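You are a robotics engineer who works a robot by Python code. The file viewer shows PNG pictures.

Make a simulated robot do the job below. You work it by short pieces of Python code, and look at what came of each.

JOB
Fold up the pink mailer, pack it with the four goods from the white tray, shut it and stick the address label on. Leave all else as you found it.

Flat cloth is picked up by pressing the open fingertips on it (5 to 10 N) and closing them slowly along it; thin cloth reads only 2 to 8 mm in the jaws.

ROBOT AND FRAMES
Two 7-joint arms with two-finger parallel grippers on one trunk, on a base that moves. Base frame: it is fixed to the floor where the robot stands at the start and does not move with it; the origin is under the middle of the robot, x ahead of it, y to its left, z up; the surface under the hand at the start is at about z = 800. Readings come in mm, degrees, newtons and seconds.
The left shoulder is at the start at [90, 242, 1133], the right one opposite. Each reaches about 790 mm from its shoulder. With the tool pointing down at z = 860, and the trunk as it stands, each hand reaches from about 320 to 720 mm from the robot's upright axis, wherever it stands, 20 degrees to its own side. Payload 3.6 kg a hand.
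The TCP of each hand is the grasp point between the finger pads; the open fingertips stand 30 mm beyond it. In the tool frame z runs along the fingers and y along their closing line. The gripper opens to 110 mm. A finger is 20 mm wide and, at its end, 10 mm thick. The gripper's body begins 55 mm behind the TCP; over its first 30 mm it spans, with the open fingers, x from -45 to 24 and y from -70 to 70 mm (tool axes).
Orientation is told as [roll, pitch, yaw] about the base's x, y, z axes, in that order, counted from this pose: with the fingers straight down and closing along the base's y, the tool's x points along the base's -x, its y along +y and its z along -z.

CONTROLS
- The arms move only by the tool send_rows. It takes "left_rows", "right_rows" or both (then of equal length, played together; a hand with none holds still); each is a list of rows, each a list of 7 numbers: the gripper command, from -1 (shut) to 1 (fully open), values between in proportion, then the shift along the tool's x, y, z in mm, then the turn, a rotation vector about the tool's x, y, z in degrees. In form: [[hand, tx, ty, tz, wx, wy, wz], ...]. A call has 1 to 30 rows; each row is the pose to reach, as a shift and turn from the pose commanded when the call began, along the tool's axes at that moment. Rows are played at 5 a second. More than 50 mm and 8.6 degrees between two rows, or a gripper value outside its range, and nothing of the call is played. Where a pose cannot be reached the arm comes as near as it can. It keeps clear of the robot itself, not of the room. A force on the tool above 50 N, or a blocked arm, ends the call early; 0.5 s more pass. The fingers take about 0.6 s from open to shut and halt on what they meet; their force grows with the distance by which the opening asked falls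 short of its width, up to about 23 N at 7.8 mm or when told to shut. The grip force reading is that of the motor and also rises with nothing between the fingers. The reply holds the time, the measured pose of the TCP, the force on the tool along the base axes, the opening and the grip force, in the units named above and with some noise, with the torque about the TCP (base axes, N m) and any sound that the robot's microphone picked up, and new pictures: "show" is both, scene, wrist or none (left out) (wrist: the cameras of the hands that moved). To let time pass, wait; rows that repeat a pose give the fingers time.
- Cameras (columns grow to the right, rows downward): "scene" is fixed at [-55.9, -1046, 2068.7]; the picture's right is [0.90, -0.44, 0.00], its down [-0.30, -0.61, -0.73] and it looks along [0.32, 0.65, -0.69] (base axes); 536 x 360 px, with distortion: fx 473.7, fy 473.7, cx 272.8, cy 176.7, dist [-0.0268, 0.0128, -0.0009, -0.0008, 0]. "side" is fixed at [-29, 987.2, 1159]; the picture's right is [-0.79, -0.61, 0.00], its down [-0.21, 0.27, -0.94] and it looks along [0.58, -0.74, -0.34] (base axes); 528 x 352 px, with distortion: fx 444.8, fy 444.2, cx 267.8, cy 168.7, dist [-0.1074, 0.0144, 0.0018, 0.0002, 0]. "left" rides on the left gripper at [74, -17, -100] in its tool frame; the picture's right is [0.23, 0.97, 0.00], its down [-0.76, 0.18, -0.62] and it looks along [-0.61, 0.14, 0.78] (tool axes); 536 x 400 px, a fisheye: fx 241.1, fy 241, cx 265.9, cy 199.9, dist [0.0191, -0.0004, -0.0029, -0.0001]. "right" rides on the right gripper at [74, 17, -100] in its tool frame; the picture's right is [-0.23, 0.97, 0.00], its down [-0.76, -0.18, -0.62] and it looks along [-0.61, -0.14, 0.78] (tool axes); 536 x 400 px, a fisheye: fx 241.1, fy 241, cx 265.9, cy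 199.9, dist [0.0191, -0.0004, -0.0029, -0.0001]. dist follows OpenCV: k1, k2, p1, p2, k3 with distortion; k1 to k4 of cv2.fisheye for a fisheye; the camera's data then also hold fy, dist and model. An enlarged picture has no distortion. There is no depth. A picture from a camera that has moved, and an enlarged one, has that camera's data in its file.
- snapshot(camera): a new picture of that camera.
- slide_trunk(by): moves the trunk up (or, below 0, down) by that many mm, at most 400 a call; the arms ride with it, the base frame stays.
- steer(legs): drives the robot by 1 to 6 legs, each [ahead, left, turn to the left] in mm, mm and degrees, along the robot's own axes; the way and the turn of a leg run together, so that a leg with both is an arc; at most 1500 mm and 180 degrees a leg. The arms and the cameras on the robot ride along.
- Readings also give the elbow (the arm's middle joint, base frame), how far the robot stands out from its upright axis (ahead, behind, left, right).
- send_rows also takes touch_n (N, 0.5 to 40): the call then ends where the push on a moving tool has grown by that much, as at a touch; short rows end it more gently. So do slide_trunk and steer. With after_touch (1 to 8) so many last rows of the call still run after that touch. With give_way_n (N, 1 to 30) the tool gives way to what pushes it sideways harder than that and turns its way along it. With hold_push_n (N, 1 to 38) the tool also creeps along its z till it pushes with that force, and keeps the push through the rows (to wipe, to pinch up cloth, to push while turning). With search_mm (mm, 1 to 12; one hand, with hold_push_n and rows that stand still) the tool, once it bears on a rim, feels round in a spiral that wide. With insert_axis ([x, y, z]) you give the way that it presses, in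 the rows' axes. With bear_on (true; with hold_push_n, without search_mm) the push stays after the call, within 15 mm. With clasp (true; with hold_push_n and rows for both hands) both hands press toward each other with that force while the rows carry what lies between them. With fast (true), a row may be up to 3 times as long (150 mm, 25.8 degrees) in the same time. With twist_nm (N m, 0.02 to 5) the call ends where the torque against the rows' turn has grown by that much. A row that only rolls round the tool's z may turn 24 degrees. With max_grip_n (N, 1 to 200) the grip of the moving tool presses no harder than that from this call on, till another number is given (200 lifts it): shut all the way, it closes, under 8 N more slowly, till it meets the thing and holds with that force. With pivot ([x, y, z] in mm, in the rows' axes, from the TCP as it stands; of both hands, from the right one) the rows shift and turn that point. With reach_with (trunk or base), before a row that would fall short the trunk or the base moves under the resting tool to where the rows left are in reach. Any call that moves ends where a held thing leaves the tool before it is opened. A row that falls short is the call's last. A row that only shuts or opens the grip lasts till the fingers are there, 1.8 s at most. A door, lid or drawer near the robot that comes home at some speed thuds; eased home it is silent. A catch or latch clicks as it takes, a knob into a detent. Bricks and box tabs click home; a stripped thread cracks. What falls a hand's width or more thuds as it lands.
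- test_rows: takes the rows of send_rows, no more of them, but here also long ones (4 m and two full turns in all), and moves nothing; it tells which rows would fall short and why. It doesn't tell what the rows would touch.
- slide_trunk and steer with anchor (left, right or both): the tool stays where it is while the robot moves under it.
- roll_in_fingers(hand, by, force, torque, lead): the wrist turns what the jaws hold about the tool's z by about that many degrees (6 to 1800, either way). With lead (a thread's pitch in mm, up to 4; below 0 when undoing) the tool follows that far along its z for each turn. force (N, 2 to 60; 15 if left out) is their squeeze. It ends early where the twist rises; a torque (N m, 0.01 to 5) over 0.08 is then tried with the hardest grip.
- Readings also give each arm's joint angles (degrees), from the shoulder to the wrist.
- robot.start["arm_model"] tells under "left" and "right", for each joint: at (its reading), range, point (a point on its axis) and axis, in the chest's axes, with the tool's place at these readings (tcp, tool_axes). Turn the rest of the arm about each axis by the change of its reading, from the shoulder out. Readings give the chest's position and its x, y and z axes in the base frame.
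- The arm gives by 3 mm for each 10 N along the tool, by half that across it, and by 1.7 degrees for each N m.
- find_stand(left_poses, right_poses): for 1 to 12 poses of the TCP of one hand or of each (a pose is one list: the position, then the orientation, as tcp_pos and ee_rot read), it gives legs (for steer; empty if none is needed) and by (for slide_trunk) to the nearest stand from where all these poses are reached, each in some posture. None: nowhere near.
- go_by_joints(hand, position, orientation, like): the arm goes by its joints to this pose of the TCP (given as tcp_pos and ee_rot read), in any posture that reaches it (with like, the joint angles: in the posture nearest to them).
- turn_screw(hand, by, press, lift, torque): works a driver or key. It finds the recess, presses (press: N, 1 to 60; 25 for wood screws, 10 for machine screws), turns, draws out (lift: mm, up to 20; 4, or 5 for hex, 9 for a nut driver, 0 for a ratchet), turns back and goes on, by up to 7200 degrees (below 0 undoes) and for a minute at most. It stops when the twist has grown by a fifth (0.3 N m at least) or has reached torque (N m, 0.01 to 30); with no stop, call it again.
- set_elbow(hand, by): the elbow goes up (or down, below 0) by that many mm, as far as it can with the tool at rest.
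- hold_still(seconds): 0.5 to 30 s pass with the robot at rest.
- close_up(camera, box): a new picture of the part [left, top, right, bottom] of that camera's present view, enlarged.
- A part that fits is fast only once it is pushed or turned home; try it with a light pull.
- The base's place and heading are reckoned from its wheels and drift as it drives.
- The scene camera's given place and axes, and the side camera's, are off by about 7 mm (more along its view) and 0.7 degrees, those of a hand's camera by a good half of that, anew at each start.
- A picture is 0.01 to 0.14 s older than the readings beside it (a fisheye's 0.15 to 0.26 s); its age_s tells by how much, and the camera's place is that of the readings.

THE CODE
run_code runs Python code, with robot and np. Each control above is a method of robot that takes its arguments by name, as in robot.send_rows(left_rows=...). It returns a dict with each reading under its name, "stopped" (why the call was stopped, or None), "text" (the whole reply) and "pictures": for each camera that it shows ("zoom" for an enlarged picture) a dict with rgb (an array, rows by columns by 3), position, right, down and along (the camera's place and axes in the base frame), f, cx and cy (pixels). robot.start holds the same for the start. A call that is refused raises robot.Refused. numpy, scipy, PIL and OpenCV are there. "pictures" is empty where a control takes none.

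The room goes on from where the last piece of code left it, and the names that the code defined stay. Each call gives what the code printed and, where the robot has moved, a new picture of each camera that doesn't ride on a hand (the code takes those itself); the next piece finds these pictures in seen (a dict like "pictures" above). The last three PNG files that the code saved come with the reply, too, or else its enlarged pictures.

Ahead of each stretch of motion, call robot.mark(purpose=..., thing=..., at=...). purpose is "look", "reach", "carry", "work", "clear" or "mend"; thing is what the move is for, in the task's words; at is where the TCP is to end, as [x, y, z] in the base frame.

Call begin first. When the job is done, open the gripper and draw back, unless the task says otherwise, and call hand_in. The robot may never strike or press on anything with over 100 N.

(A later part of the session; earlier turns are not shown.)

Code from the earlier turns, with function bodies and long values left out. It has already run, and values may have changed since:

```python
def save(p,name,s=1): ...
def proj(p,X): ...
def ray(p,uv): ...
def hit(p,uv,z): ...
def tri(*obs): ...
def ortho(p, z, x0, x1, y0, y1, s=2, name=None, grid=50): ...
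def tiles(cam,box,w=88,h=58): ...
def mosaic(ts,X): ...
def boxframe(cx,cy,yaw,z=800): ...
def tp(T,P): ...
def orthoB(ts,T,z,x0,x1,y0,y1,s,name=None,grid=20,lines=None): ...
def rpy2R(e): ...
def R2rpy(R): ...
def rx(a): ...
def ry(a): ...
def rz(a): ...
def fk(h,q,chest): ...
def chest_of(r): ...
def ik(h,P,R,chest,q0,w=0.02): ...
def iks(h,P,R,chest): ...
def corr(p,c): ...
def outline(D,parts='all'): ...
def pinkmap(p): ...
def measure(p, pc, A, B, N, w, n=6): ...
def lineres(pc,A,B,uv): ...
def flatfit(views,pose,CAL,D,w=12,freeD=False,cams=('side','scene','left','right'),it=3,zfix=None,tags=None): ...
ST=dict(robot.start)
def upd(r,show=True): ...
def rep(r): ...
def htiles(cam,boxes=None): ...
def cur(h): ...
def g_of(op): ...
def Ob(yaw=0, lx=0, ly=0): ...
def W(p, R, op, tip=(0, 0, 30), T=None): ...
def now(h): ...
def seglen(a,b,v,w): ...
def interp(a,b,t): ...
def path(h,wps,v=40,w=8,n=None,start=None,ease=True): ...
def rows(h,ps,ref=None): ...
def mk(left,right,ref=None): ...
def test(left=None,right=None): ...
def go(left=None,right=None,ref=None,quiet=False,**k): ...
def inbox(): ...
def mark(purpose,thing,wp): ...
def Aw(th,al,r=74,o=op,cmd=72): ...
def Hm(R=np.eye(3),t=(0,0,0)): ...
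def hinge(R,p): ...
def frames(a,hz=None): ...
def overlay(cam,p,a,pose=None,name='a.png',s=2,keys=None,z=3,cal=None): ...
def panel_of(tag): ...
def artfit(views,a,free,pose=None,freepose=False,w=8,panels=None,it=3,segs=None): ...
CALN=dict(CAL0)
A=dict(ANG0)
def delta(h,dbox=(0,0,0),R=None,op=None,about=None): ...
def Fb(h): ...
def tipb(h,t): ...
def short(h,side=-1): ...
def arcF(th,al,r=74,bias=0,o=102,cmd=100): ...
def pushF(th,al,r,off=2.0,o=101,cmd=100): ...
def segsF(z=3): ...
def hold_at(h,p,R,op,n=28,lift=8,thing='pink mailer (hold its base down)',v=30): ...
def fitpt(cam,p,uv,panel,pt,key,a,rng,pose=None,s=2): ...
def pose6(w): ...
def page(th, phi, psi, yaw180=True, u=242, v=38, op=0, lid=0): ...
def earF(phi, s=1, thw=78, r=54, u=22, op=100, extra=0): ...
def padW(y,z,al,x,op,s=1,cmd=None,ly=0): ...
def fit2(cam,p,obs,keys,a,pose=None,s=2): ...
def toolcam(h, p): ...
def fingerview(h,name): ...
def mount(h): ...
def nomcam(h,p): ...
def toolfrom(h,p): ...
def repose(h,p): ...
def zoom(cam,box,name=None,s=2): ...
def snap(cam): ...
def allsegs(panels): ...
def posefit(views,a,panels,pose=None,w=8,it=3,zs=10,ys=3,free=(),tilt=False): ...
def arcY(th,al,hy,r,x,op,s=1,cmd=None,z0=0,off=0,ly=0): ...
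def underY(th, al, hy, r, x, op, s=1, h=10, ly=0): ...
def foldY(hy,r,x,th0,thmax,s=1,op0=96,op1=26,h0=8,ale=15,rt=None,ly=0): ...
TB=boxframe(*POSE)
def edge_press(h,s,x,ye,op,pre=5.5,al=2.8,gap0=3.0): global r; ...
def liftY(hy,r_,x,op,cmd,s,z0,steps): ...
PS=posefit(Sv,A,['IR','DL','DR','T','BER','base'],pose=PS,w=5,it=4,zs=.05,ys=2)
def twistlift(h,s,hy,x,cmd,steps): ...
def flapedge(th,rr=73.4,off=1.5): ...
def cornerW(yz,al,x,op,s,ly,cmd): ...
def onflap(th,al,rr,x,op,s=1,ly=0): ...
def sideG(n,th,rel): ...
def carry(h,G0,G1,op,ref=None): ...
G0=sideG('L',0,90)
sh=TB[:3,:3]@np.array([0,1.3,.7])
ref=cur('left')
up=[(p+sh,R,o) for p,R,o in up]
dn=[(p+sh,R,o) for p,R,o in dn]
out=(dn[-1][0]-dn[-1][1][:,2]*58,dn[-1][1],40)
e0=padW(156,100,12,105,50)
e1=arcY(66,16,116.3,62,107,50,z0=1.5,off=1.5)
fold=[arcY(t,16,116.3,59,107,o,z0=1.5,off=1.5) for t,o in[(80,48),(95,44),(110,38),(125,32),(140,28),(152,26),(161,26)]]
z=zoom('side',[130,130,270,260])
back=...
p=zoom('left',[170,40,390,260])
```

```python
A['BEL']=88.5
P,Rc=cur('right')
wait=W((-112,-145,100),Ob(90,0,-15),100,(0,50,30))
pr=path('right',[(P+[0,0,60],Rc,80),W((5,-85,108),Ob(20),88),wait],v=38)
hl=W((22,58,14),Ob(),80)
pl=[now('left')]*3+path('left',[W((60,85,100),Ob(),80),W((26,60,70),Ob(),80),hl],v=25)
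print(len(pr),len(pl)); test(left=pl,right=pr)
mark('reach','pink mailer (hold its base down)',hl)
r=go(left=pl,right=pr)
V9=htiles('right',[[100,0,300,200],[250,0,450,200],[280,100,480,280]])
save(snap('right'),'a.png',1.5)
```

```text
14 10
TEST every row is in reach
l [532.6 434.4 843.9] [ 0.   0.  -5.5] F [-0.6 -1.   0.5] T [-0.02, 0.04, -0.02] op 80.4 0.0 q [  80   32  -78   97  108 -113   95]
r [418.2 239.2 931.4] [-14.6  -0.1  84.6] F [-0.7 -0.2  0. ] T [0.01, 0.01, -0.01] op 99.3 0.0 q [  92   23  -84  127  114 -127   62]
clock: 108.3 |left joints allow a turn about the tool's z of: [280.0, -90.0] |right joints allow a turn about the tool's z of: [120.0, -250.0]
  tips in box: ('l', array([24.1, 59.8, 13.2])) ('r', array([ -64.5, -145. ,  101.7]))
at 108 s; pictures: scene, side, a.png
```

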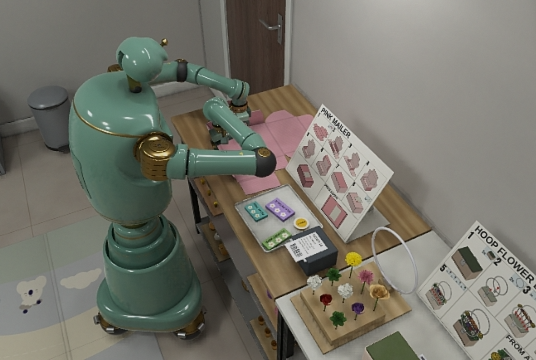

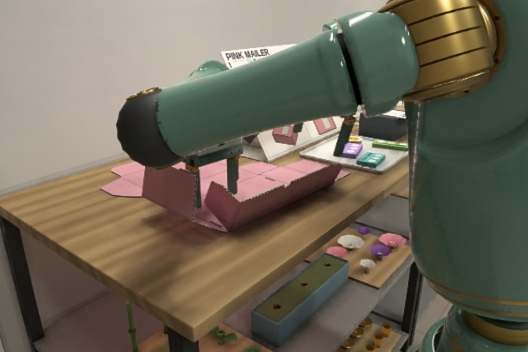

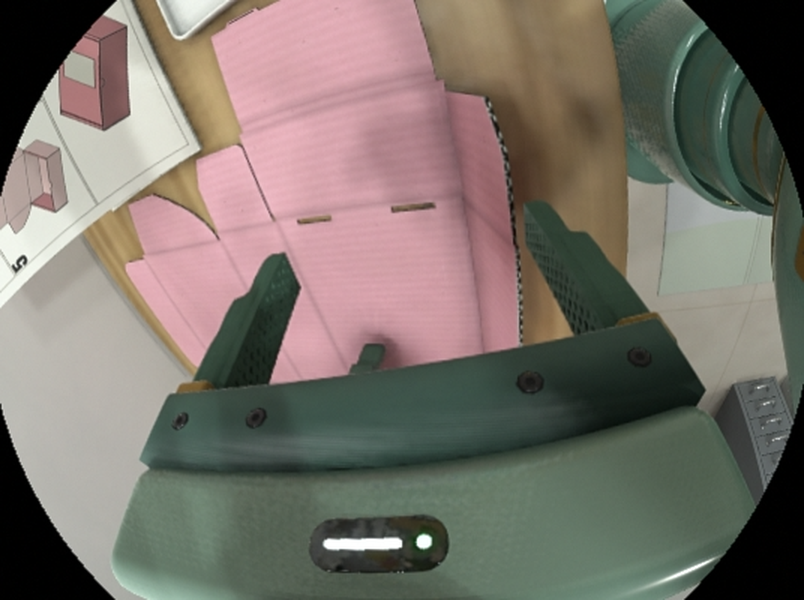

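```python
pR0=posefit(V9,A,['IR','DR','BER','base'],w=8,it=4,zs=1,ys=1)
mark('work','pink mailer (slide it clear of the tray)',W((23,94,3),Ob(),80))
r=go(left=[W((23,59,7),Ob(),80),W((23,59,3),Ob(),80)],hold_push_n=10,quiet=True); short('left',1)
r=go(left=[delta('left',(0,d,0)) for d in(3,9,17,25,32,37)],hold_push_n=10,quiet=True); short('left',1)
V10=htiles('right',[[100,0,300,200],[250,0,450,200],[100,100,300,280]])
g=pR0.copy(); g[:2]+=(TB[:3,:3]@[0,35,0])[:2]
pR=posefit(V10,A,['IR','DR','BER','base'],pose=g,w=10,it=4,zs=1,ys=2)
overlay('right',snap('right'),A,pose=pR,name='a.png',s=2,keys=['base','SR','IR','BER','DR','F','FER']);
```

```text
n 99 med 0.16 [502.67, 373.77, -4.88, 801.09] {} ['BER', 'DR', 'IR', 'base']
left pad [23.8 98.3  2.4] F [ 0.4  2.4 15.2] op 80.4 0.0 rot [ 0.  -0.1 -5.4] | other F [ 0.4 -0.8  0.2] None
left pad [ 21.7 133.    2. ] F [-0.7 -4.2 10.1] op 79.6 0.0 rot [ 0.1 -0.1 -5. ] | other F [-1.   0.2  0.2] None
n 147 med 0.2 [504.57, 392.34, -5.44, 802.05] {} ['BER', 'DR', 'IR', 'base']
at 111 s; pictures: scene, side, a.png
```

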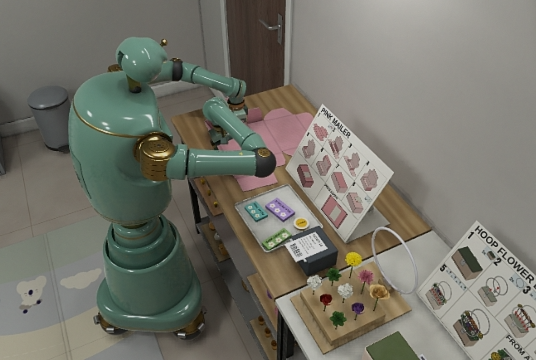

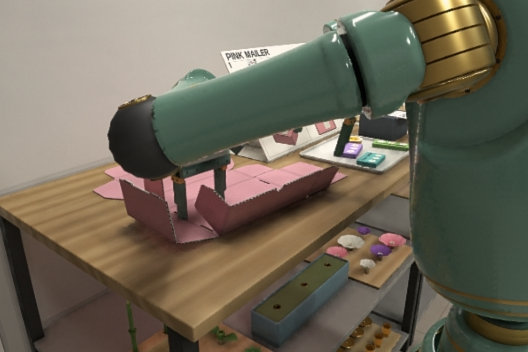

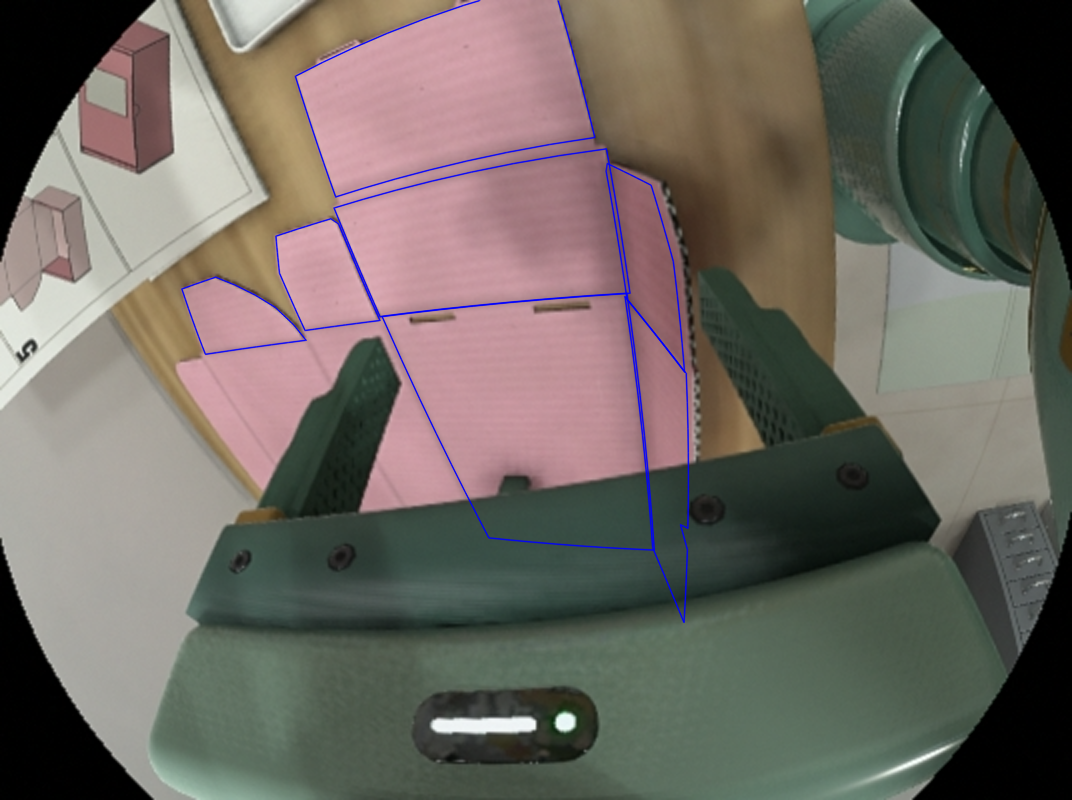

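```python
POSE=pR.copy(); POSE[3]=800.7; TB=boxframe(*POSE); inbox()
mark('mend','pink mailer (hold its base down)',W((22,56,3),Ob(),80))
r=go(left=[delta('left',(0,-3,11)),W((22,56,15),Ob(),80)],quiet=True); short('left',1)
r=go(left=[W((22,56,3),Ob(),80)]*2,hold_push_n=30,bear_on=True)
V10=htiles('right',[[100,0,300,200],[250,0,450,200],[100,100,300,280]])
pR=posefit(V10,A,['IR','DR','BER','base'],w=8,it=4,zs=.5,ys=2)
Sv=[('side',p) for p in tiles('side',[200,150,360,240])+tiles('side',[90,150,190,215])]
g=PS.copy(); g[:2]+=pR[:2]-pR0[:2]
PS=posefit(Sv,A,['IR','DL','DR','T','BER'],pose=g,w=8,it=4,zs=.05,ys=2)
z=zoom('side',[110,130,270,260]); overlay('side',z,A,pose=PS,name='b.png',keys=['base','BEL','SL','IL','F','FEL']);
```

```text
tips in box: ('l', array([21.5, 77.9,  1.9])) ('r', array([ -63.2, -160.6,  103. ]))
left pad [22.  98.8 12. ] F [-0.2 -0.5 -0.6] op 80.3 0.1 rot [ 0.2  0.3 -5.5] | other F [-0.5  0.6  0.4] None
l [531.6 445.7 832.1] [ 0.1 -0.4 -5.5] F [-3.4  4.2 27.4] T [0.11, 0.21, 0.1] op 80.7 0.9 q [  78   34  -78   97  106 -111   92]
r [417.6 240.6 932.5] [-14.7  -0.2  84.6] F [-0.1 -0.6  0.3] T [-0.02, 0.0, 0.0] op 99.3 0.1 q [  92   23  -84  127  114 -127   62]
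clock: 112.5 |left joints allow a turn about the tool's z of: [260.0, -90.0]
  tips in box: ('l', array([22.1, 55.7,  1.4])) ('r', array([ -64.6, -159.2,  102.8]))
n 148 med 0.15 [504.69, 394.89, -5.55, 800.75] {} ['BER', 'DR', 'IR', 'base']
n 135 med 0.05 [501.15, 391.87, -5.79, 800.3] {} ['BER', 'DL', 'IR', 'T']
at 113 s; pictures: scene, side, b.png
```

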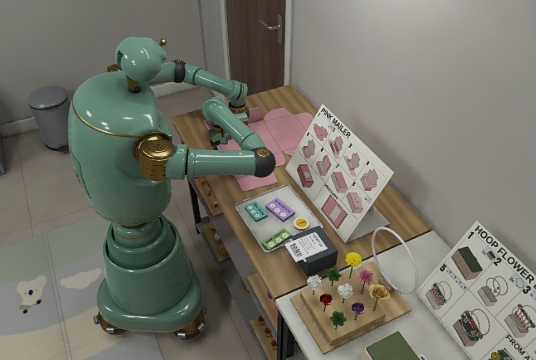

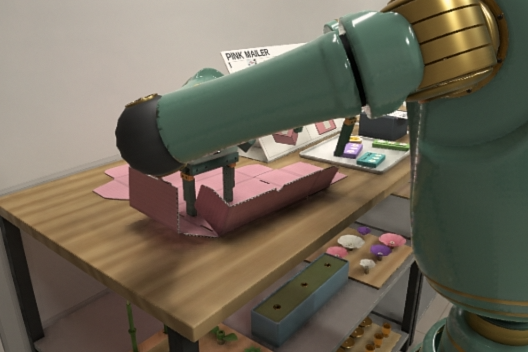

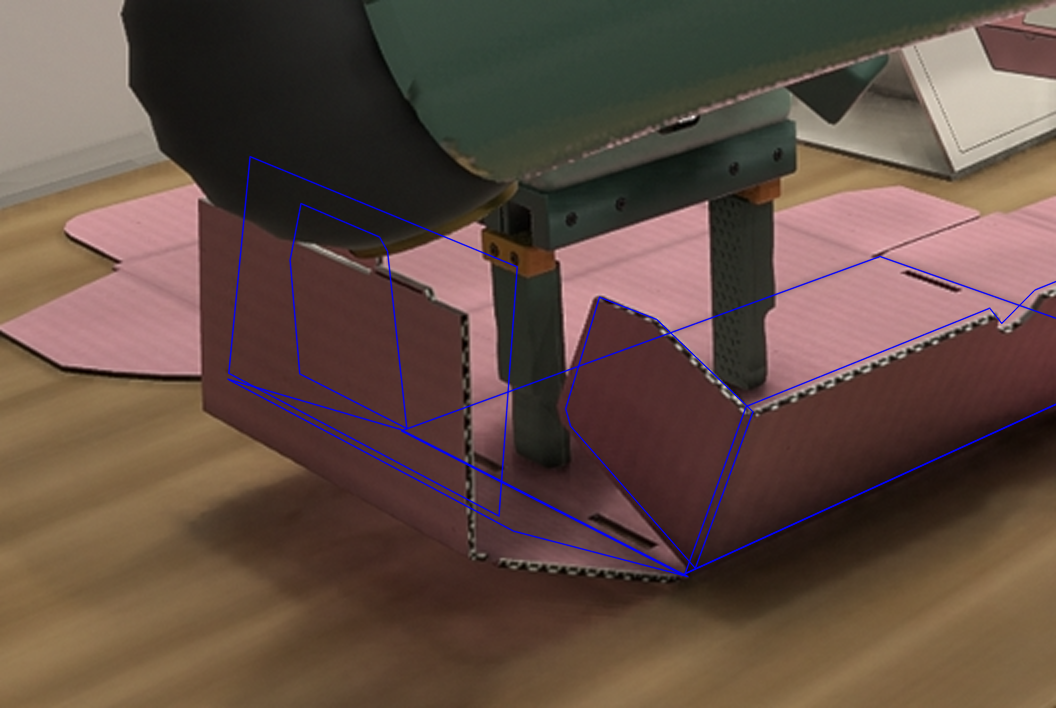

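```python
A.update(SL=22,SpL=34,IL=34)
POSE=pR.copy(); POSE[3]=800.7; TB=boxframe(*POSE)
w0=earF(0,s=-1,thw=66,extra=9,u=20)
arc=[earF(p,s=-1,thw=t,u=15) for p,t in[(5,71),(20,76),(35,78),(50,78),(65,78),(80,78),(100,78),(115,78),(130,78),(145,78),(155,78),(162,78)]]
app=[W((-122,-172,70),Ob(90,0,-22),100,(0,50,30)),w0]
test(right=app+arc)
mark('reach','front right ear of the pink mailer',w0)
r=go(right=path('right',app,v=35),quiet=True); short('right',1)
mark('work','front right ear of the pink mailer',arc[-1])
r=go(right=path('right',arc,v=14),quiet=True); short('right',1)
r=upd(robot.hold_still(seconds=1.5),False)
A['FER']=157
z=zoom('side',[230,140,350,240]); overlay('side',z,A,pose=PS,name='b.png',keys=['base','F','FER']);
```

```text
TEST every row is in reach
right pad [ -94.8 -183.    14.3] F [-0.1  0.7 -0.5] op 99.3 0.0 rot [-23.9   0.4  84.6] | other F [-4.9  4.8 29.3] None
right pad [-48.9 -72.2  23. ] F [ 0.  -0.2 -0.5] op 99.2 0.1 rot [-12.5   0.   84.4] | other F [-4.4  4.4 29.2] None
at 119 s; pictures: scene, side, b.png
```

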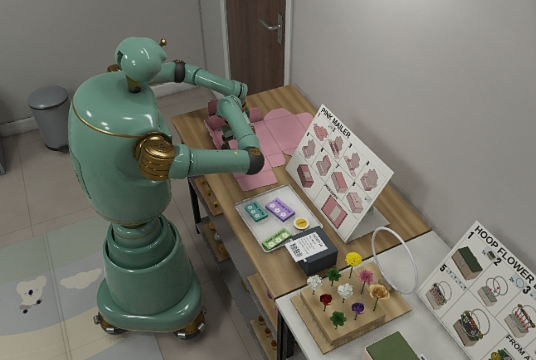

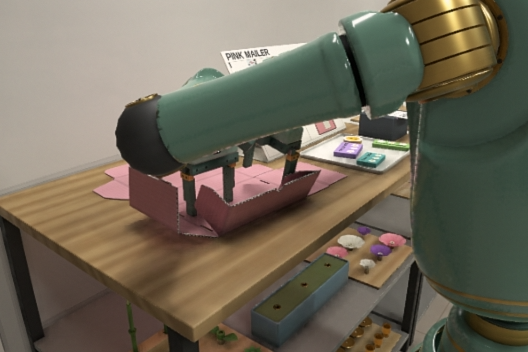

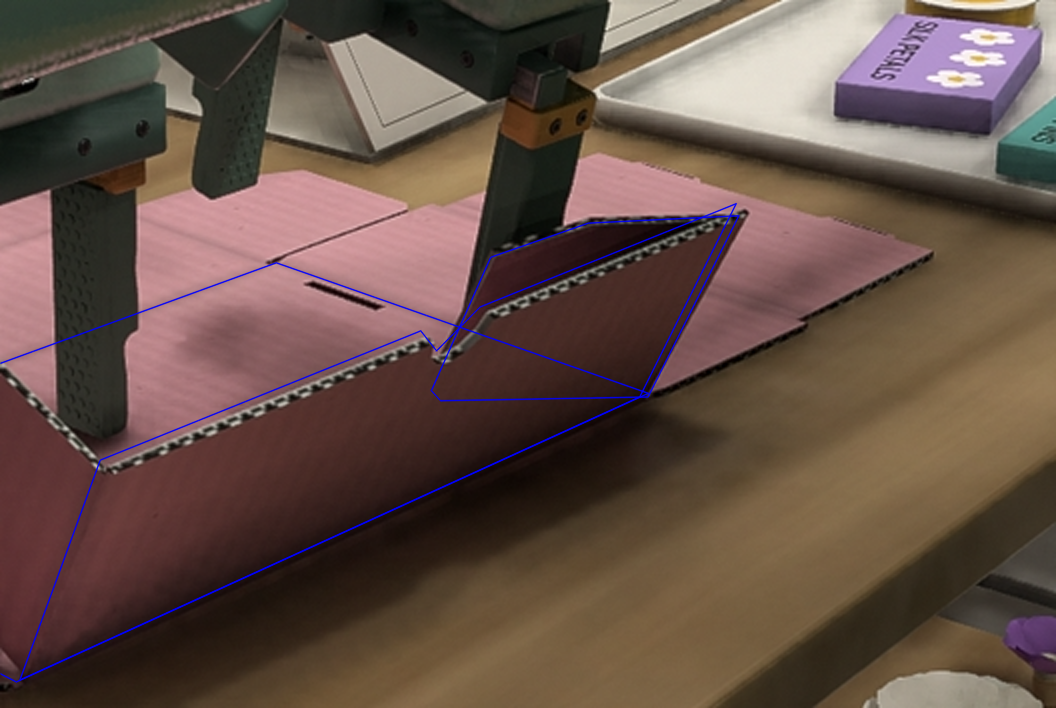

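```python
back=[earF(135,s=-1,u=26),earF(110,s=-1,u=40),earF(85,s=-1,u=56),earF(68,s=-1,u=72),earF(62,s=-1,u=90)]
mark('clear','front right ear of the pink mailer',back[-1])
r=go(right=path('right',back,v=28),quiet=True)
pre=padW(193,13,2.8,103,96,s=-1)
mid=W((60,-160,90),Ob(45,0,-6),98)
mark('reach','back right ear of the pink mailer',pre)
test(right=[mid,pre])
r=go(right=path('right',[mid,pre],v=40))
V11=htiles('right',[[60,0,280,200],[230,0,450,200],[110,100,260,250],[230,100,450,280]])
pR=posefit(V11,A,['IR','DR','BER','base'],w=7,it=4,zs=.5,ys=.5)
overlay('right',snap('right'),A,pose=pR,name='a.png',s=2,keys=['base','SR','IR','BER','DR','B']);
A['FER']=87
z=zoom('side',[230,140,350,240]); overlay('side',z,A,pose=PS,name='b.png',keys=['base','F','FER']);
```

```text
TEST every row is in reach
l [531.7 445.5 832.1] [ 0.1 -0.4 -5.6] F [-4.4  3.2 28.6] T [0.19, 0.2, 0.02] op 80.6 1.4 q [  78   34  -78   97  106 -111   92]
r [592.6 240.5 845.9] [ 2.7  0.4 -5.4] F [ 0.6 -0.1 -0.5] T [-0.01, 0.0, 0.01] op 96.6 0.1 q [  86   14  -82   71  108 -105   95]
clock: 124.7 |right joints allow a turn about the tool's z of: [90.0, -260.0]
  tips in box: ('l', array([22.2, 53. ,  1.4])) ('r', array([ 102.2, -143.7,   15.2]))
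n 60 med 0.15 [505.78, 394.12, -5.86, 799.81] {} ['BER', 'IR', 'base']
at 125 s; pictures: scene, side, a.png, b.png
```

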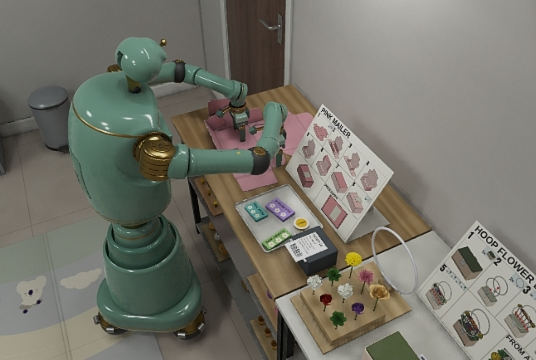

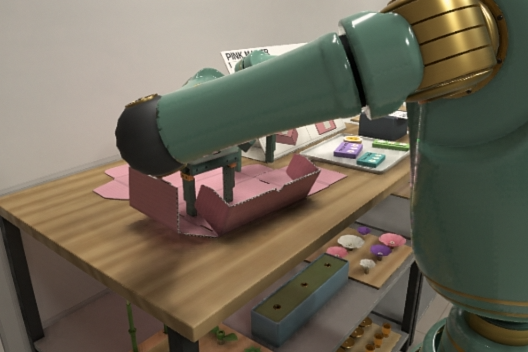

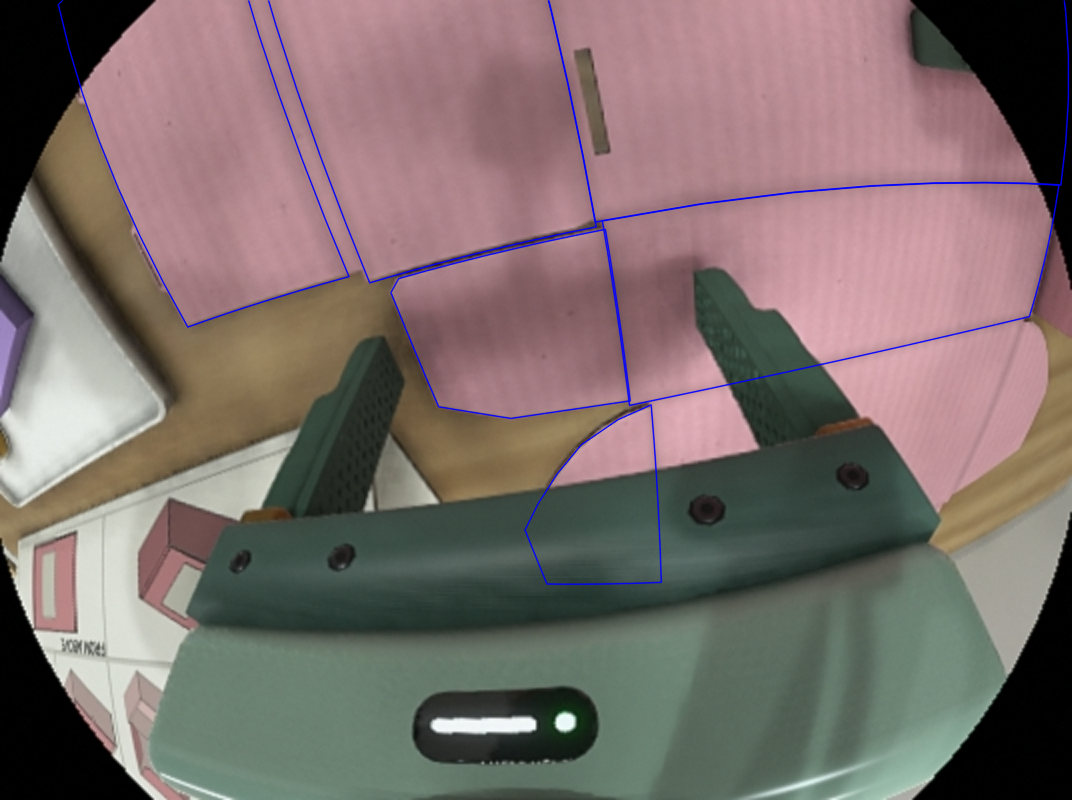

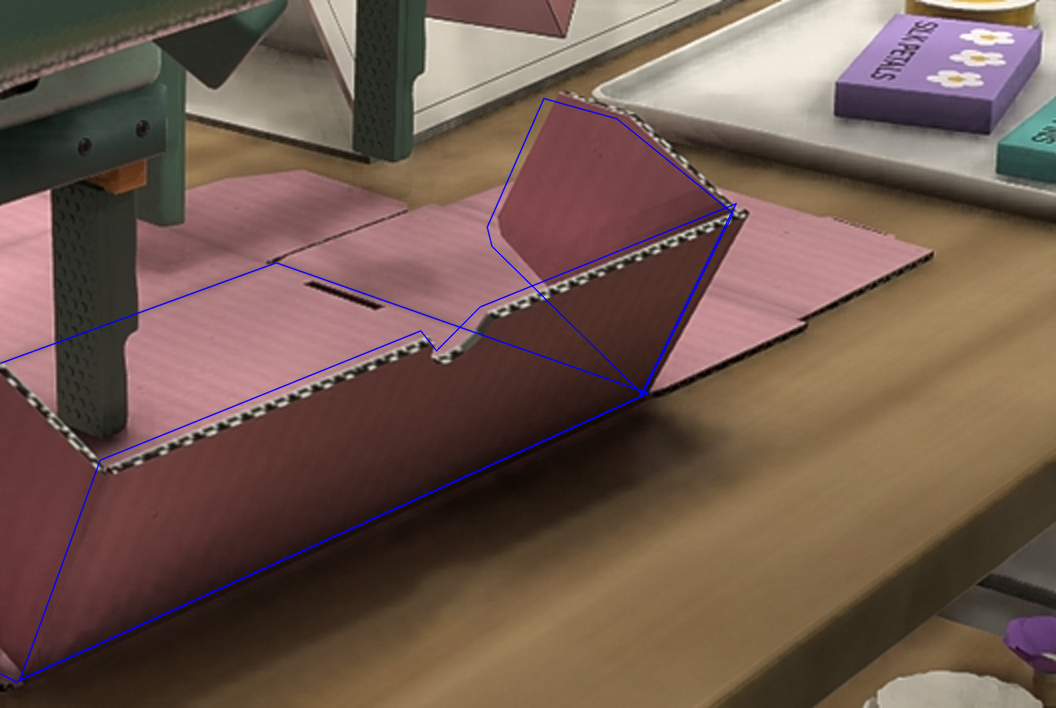

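```python
A['FER']=84; A['F']=64
POSE=pR.copy(); POSE[3]=800.7; TB=boxframe(*POSE)
mark('work','back right ear of the pink mailer',padW(188,0,3,104,96,s=-1))
edge_press('right',-1,104,188.3,96,pre=5)
def earedge(th,rr=72,off=1.5):
    t=np.radians(th); return np.array([116.3+rr*np.cos(t)+off*np.sin(t),1.5+rr*np.sin(t)-off*np.cos(t)])
def cornercarry(h,s,edge,th0,steps,N,Fc,cmd):
    op=ST[h+'_opening']; c0=tipb(h,(10,s*op/2,30)); F0=Fb(h); F0=np.array([s*F0[1],F0[2]]); C=np.array([.55,.3]); out=[]
    e0=np.array([s*c0[1],c0[2]])-edge(th0)
    for t,a,l,n in steps:
        tt=np.radians(t); F=N*n*np.array([np.cos(tt),np.sin(tt)])+Fc*min(1,t/15)*np.array([np.sin(tt),-np.cos(tt)])
        out.append(cornerW(edge(t)+e0-C*(F-F0),a,c0[0],op,s,l,cmd))
    return out
LIFT=[(1,2,0,1),(4,2.2,0,1),(8,2.5,-3,1),(11,2.5,-9,1),(14,3,-15,1),(18,3,-18,1),(24,4,-18,1),(31,5,-18,1),(39,6,-18,1),(47,7,-18,1),(55,8,-18,1),(63,8,-18,1)]
pl=cornercarry('right',-1,earedge,0,LIFT,8.5,1.1,96)
test(right=pl)
```

```text
right pad [ 104.3 -193.1    0.1] F [-0.4 -0.   1.5] op 96.7 0.1 rot [ 2.8 -0.2 -5.9] | other F [-4.2  3.6 28.9] stopped in row 4 (right hand): the force on the tool changed by as much as was asked; the commanded pose now lies on the row's line, as far along as the tool got
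right pad [ 102.9 -188.3   -0.3] F [-1.3 -8.2  1.7] op 98.1 3.6 rot [ 2.2 -0.2 -6.1] | other F [-4.4  7.4 31. ] None
TEST every row is in reach
at 127 s; pictures: scene, side
```

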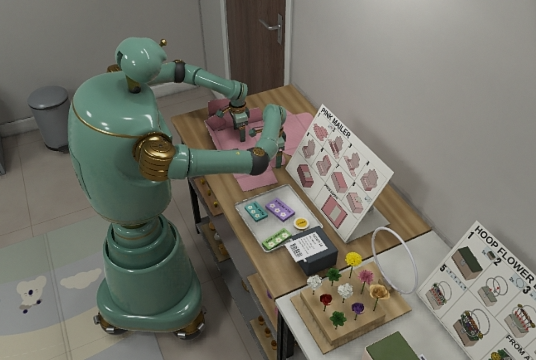

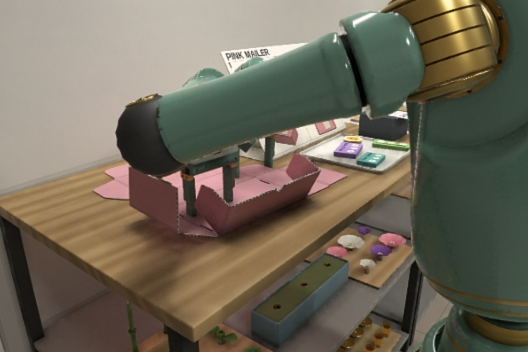

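```python
r=go(right=pl,quiet=True); short('right',-1)
zoom('right',[110,60,300,250],'a.png',1.5);
```

```text
right pad [ 104.5 -149.1   67.8] F [ 1.7 -2.8  4.5] op 97.1 1.2 rot [  7.8 -18.6  -5.4] | other F [-2.3  3.7 29.8] None
at 130 s; pictures: scene, side, a.png
```

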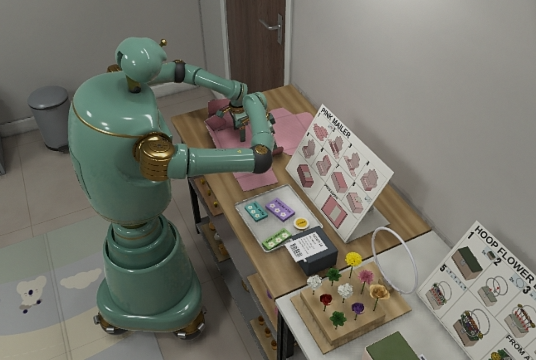

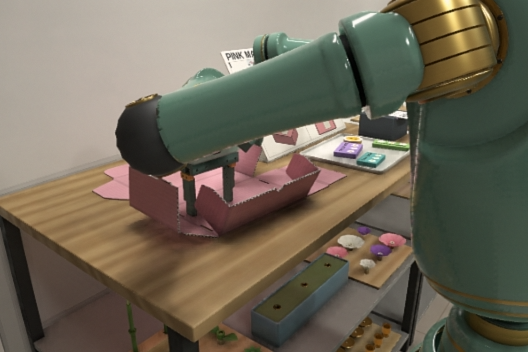

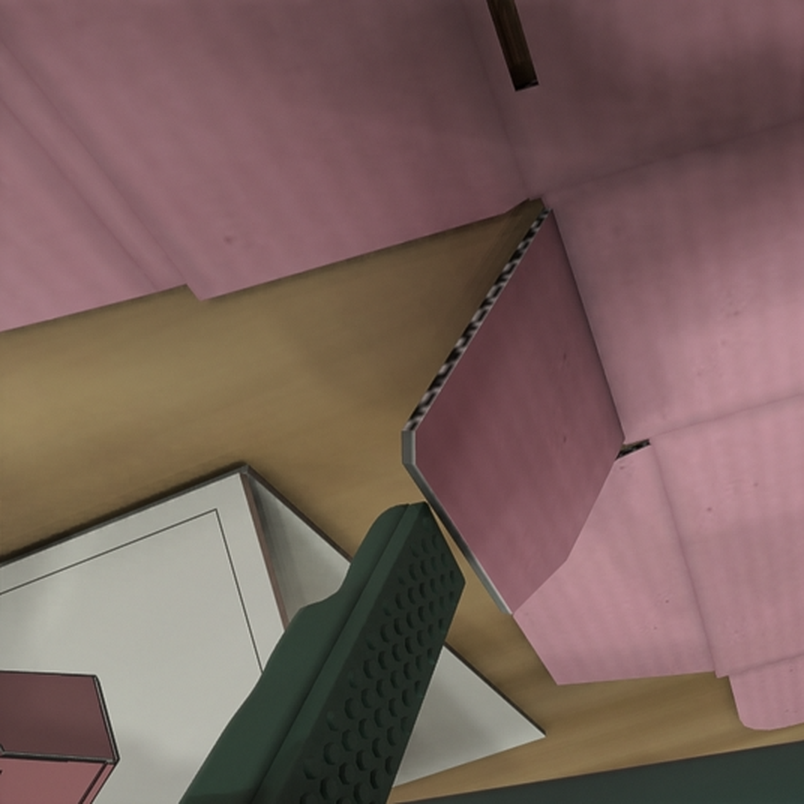

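```python
OVER=[(71,8,-16,1),(79,9,-13,1),(87,10,-10,1),(95,12,-7,1),(103,14,-4,1),(111,16,-2,1),(118,17,0,1)]
pl=cornercarry('right',-1,earedge,63,OVER,7,1.0,96)
fold=[arcY(t,17,116.3,rr,104,o,s=-1,z0=1.5,off=1.5) for t,rr,o in[(126,66,75),(135,62,55),(144,60,38),(152,59,28),(160,59,26)]]
test(right=pl+fold)
```

```text
TEST every row is in reach
at 130 s; pictures: scene, side
```

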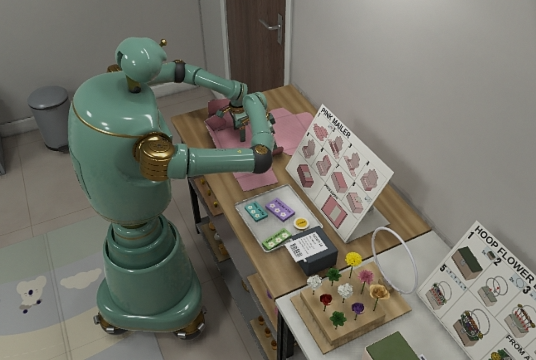

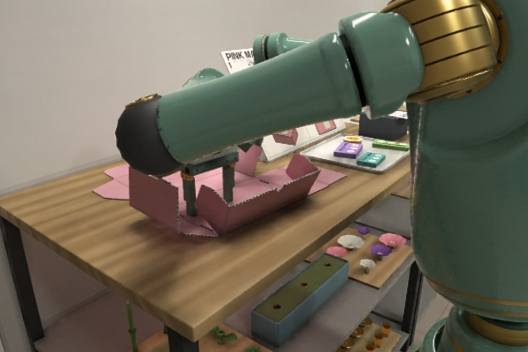

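```python
r=go(right=pl,quiet=True); short('right',-1)
assert Fb('right')[2]>0.3 or Fb('right')[1]<-0.3
r=go(right=fold,quiet=True); short('right',-1)
r=upd(robot.hold_still(seconds=2),False)
A['BER']=160
overlay('right',zoom('right',[130,40,370,280]),A,name='a.png',s=1.5,keys=['base','BER','B']);
```

```text
right pad [102.3 -84.3  63.5] F [-0.4  0.2  0.2] op 96.7 0.3 rot [17.6  0.3 -6. ] | other F [-2.2  4.3 30. ] None
Traceback (most recent call last):
  File "code63", line 3, in <module>
    assert Fb('right')[2]>0.3 or Fb('right')[1]<-0.3
           ^^^^^^^^^^^^^^^^^^^^^^^^^^^^^^^^^^^^^^^^^
AssertionError
at 132 s; pictures: scene, side
```

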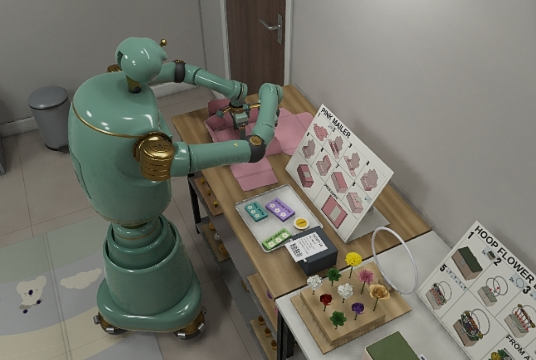

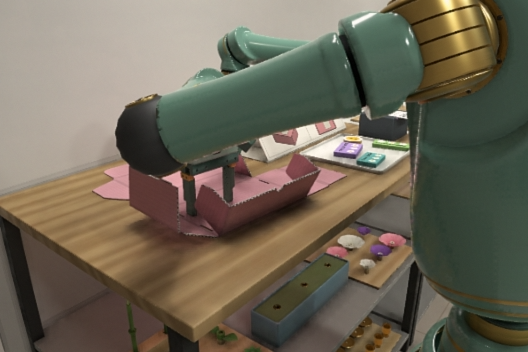

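```python
A['BER']=118
overlay('right',zoom('right',[60,40,330,280]),A,name='a.png',s=1.5,keys=['base','BER','B']);
```

```text
at 132 s; pictures: a.png
```

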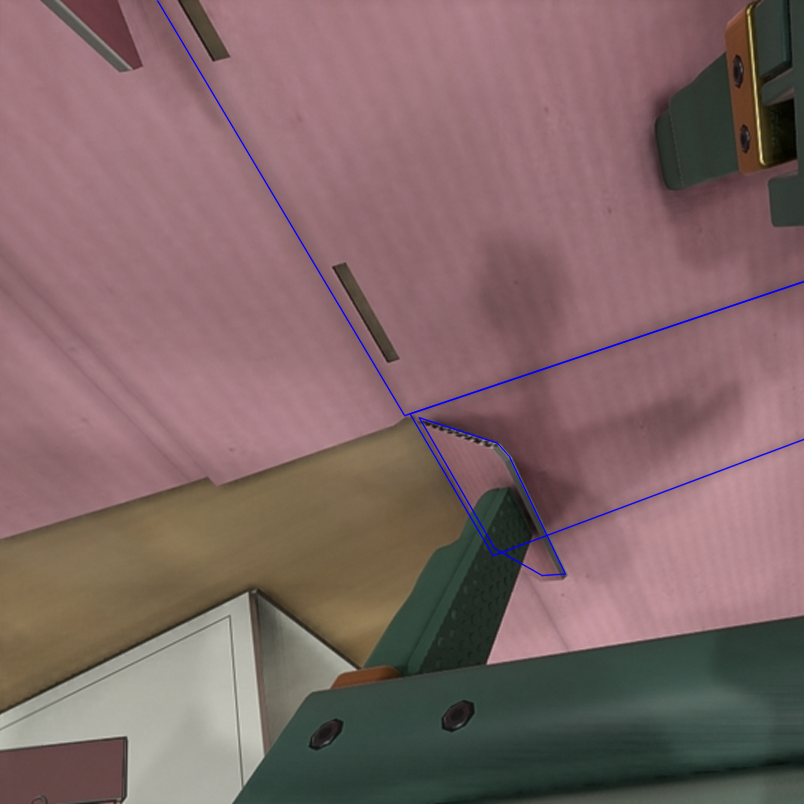

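```python
r=go(right=fold,quiet=True); short('right',-1)
r=upd(robot.hold_still(seconds=1.5),False)
A['BER']=160
overlay('right',zoom('right',[130,40,370,280]),A,name='b.png',s=1.2,keys=['base','BER','B']);
back=[arcY(t,a,116.3,rr,104,o,s=-1,z0=1.5,off=1.5) for t,a,rr,o in[(135,15,61,34),(110,13,65,50),(84,11,72,66)]]+[padW(150,100,8,96,85,s=-1)]
mark('clear','back right ear of the pink mailer',back[-1])
r=go(right=path('right',back,v=30),quiet=True)
pre=padW(278.5,22,2.8,9,98,s=-1)
mark('reach','right side flap of the pink mailer',pre)
r=go(right=path('right',[padW(245,85,5,45,98,s=-1),pre],v=40))
V12=htiles('right',[[60,0,280,200],[230,0,450,200],[110,100,260,250],[230,100,450,280]])
pR=posefit(V12,A,['IR','base'],w=7,it=4,zs=.5,ys=.5)
overlay('right',snap('right'),A,pose=pR,name='a.png',s=2,keys=['base','SR','IR']);
A['BER']=87
z=zoom('side',[200,130,350,240]); overlay('side',z,A,pose=PS,name='c.png',keys=['base','F','FER','BER']);
```

```text
right pad [104.8 -60.1  22.9] F [ 0.6 -0.1  0.6] op 26.4 0.0 rot [17.3  0.3 -6. ] | other F [-2.3  3.4 30.6] None
l [532.1 445.3 832.1] [ 0.  -0.6 -5.3] F [-0.8  3.5 30.5] T [0.16, 0.17, 0.12] op 80.6 0.3 q [  78   34  -78   97  106 -111   92]
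r [490.5 163.7 855.8] [ 2.8  0.  -6.3] F [ 0.5 -0.3  0.3] T [0.01, -0.03, 0.02] op 97.8 0.1 q [  84   36  -83  108  109 -106  111]
clock: 139.0 |right joints allow a turn about the tool's z of: [70.0, -300.0]
  tips in box: ('l', array([21.3, 53.6,  1.4])) ('r', array([   8.3, -229.3,   25.1]))
n 75 med 0.18 [504.39, 392.46, -5.55, 801.01] {} ['IR', 'base']
at 139 s; pictures: scene, side, b.png, a.png, c.png
```

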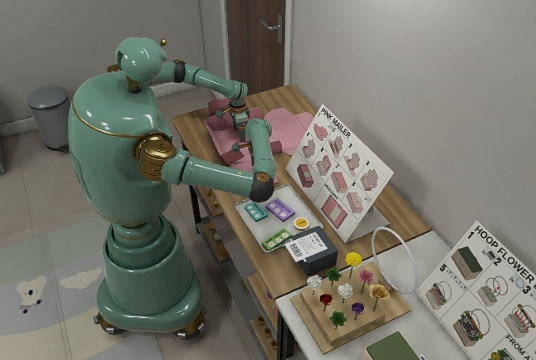

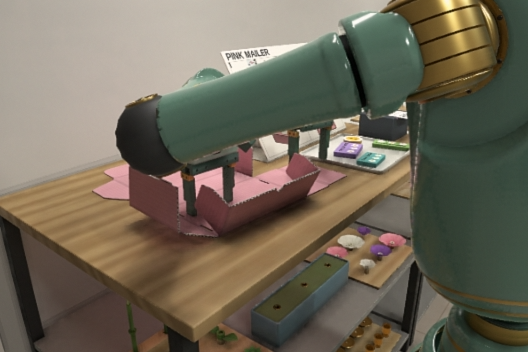

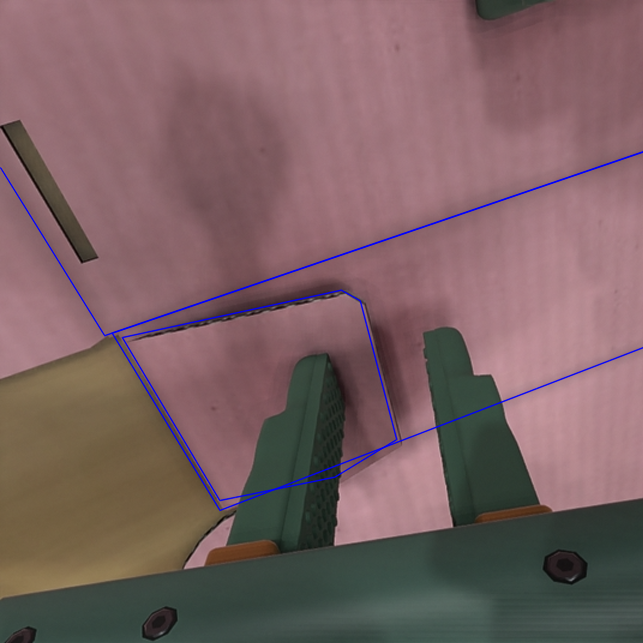

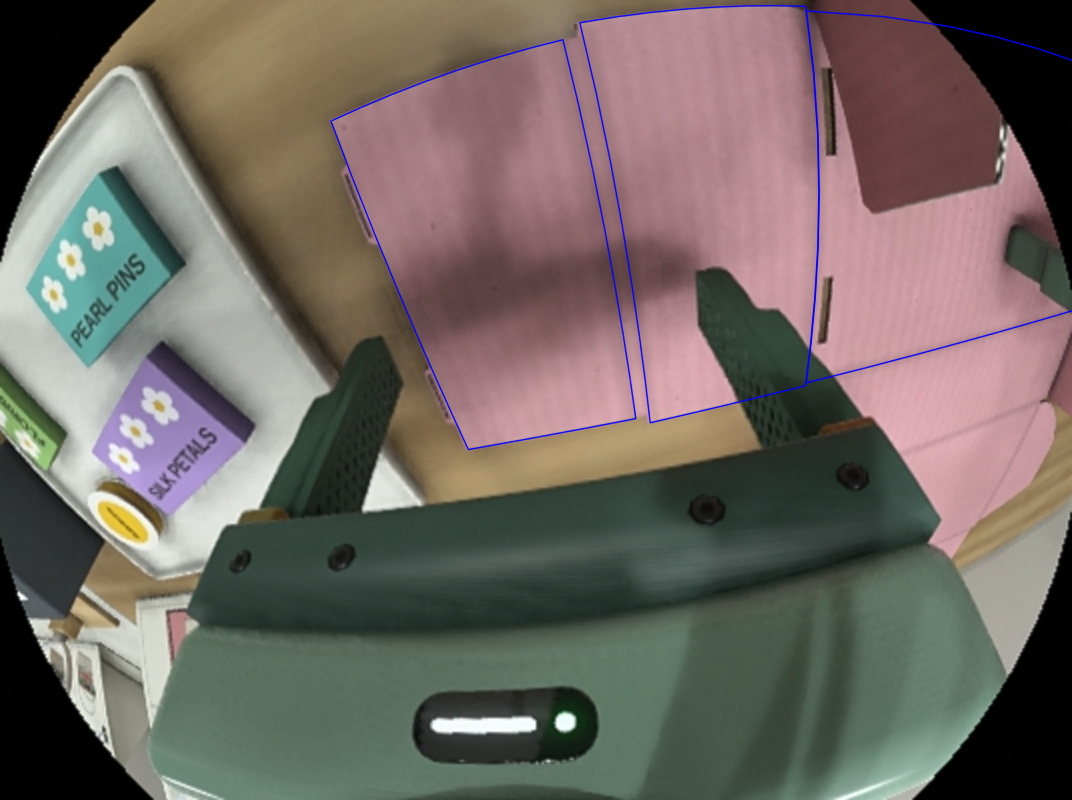

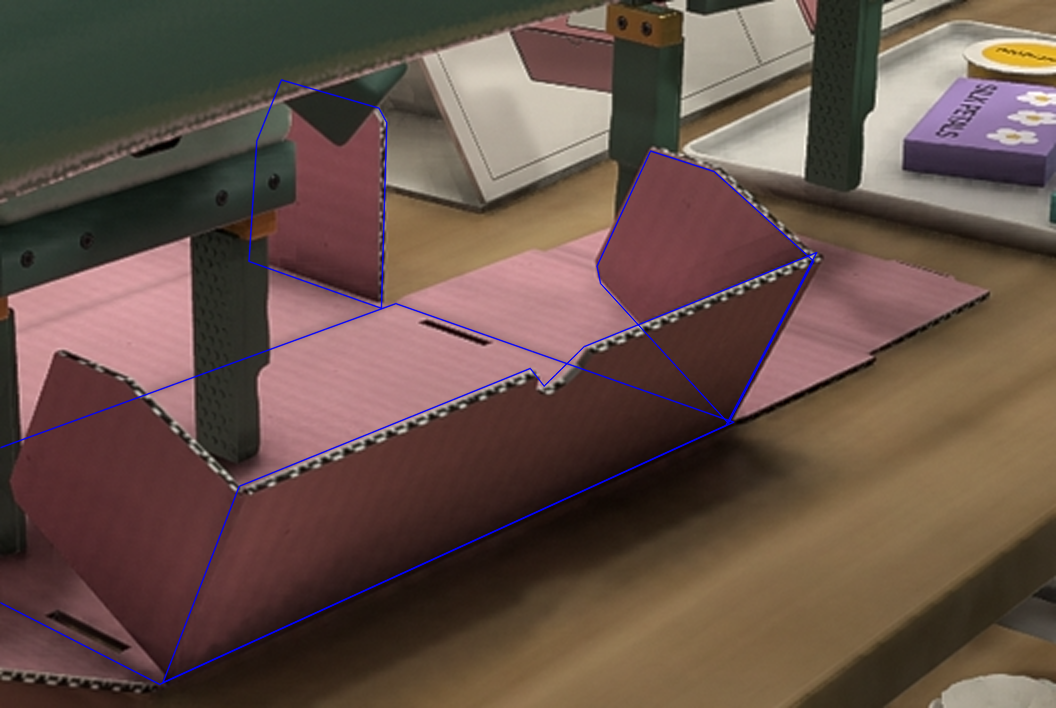

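```python
POSE=pR.copy(); POSE[3]=800.7; TB=boxframe(*POSE)
p=corr(snap('right'),CALN['right']); Ti=np.linalg.inv(TB)
rim=[tp(Ti,hit(p,(np.array(uv)+.5)/2-.5,814)) for uv in[(237,240),(300,330),(330,375),(420,495)]]; print(rim)
assert max(q[1] for q in rim[:3])<-296
mark('work','right side flap of the pink mailer',padW(273,0,3,9,98,s=-1))
edge_press('right',-1,9,273.2,98,pre=5.5)
pl=cornercarry('right',-1,flapedge,0,LIFT,10,1.5,98)
test(right=pl)
r=go(right=pl,quiet=True); short('right',-1)
zoom('right',[110,60,300,250],'a.png',1.5);
```

```text
[array([ -47.5, -316.1,   13.3]), array([  -8.9, -309.9,   13.3]), array([  12. , -308. ,   13.3]), array([  82.9, -300.2,   13.3])]
right pad [  10.4 -275.    -0.4] F [-0.8  0.2  1. ] op 97.8 0.0 rot [ 2.9  0.2 -5.2] | other F [-1.3  2.6 29.7] stopped in row 4 (right hand): the force on the tool changed by as much as was asked; the commanded pose now lies on the row's line, as far along as the tool got
right pad [   9.4 -272.4   -0.7] F [-0.9 -8.   5.3] op 99.5 3.7 rot [ 2.1  0.1 -5.4] | other F [-2.3  5.4 31.1] None
TEST every row is in reach
right pad [   9.  -228.2   71.4] F [-0.5  0.9 -0.4] op 97.9 0.1 rot [  8.9 -18.1  -5.8] | other F [-1.6  4.1 29.8] None
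at 145 s; pictures: scene, side, a.png
```

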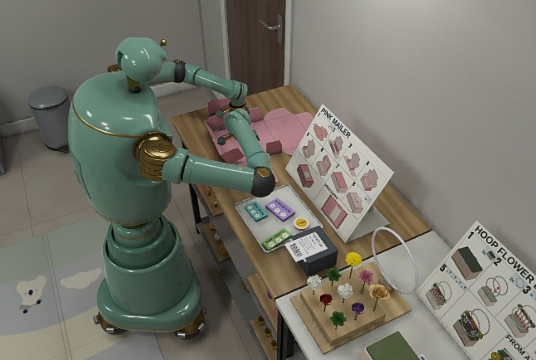

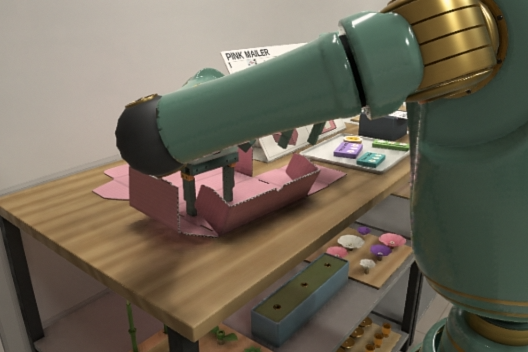

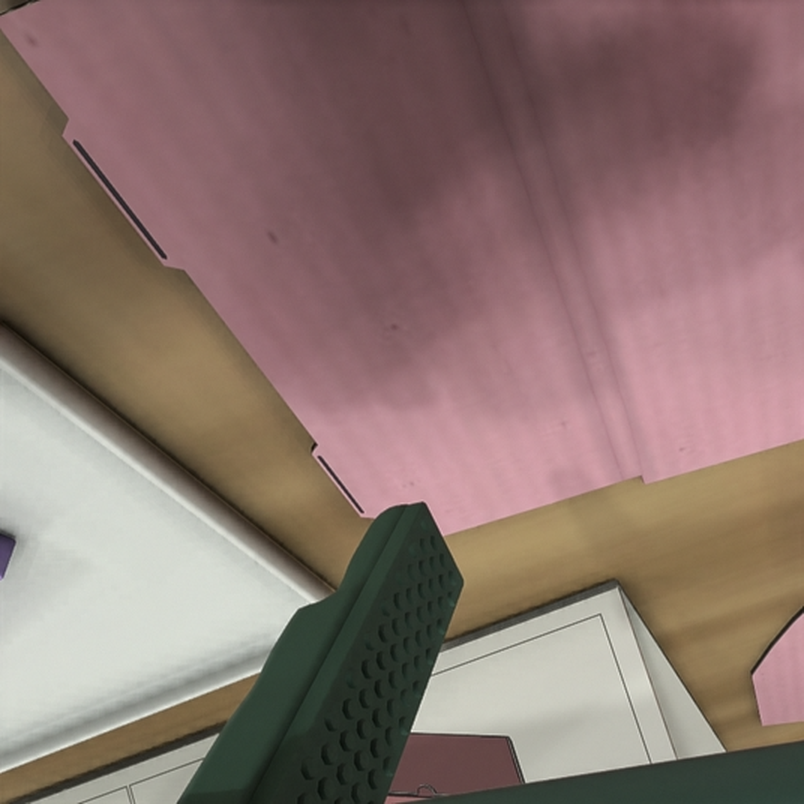

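```python
V13=htiles('right',[[60,0,280,200],[230,0,450,200],[110,60,260,220]])
pR=posefit(V13,A,['IR','base'],w=7,it=4,zs=.5,ys=.5,free=['IR'])
pre=padW(278,14,3.0,9,98,s=-1)
mark('mend','right side flap of the pink mailer',pre)
r=go(right=path('right',[padW(268,45,5,9,98,s=-1,ly=-8),pre],v=35),quiet=True)
edge_press('right',-1,9,273.0,98,pre=6.5,al=3.0,gap0=4)
zoom('right',[120,100,260,240],'a.png',1.5);
```

```text
n 59 med 0.11 [506.22, 397.09, -5.76, 802.58] {'IR': 2.6} ['IR', 'base']
right pad [   9.  -276.1   -0.5] F [ 0.8  0.5 -0.8] op 97.9 0.0 rot [ 2.8 -0.4 -5.5] | other F [-2.1  3.2 30.2] stopped in row 4 (right hand): the force on the tool changed by as much as was asked; the commanded pose now lies on the row's line, as far along as the tool got
right pad [  11.4 -271.8   -0.5] F [ -1.8 -10.8   3.8] op 99.7 4.8 rot [ 2.2 -0.4 -5.6] | other F [-2.   5.6 29.4] None
at 148 s; pictures: scene, side, a.png
```

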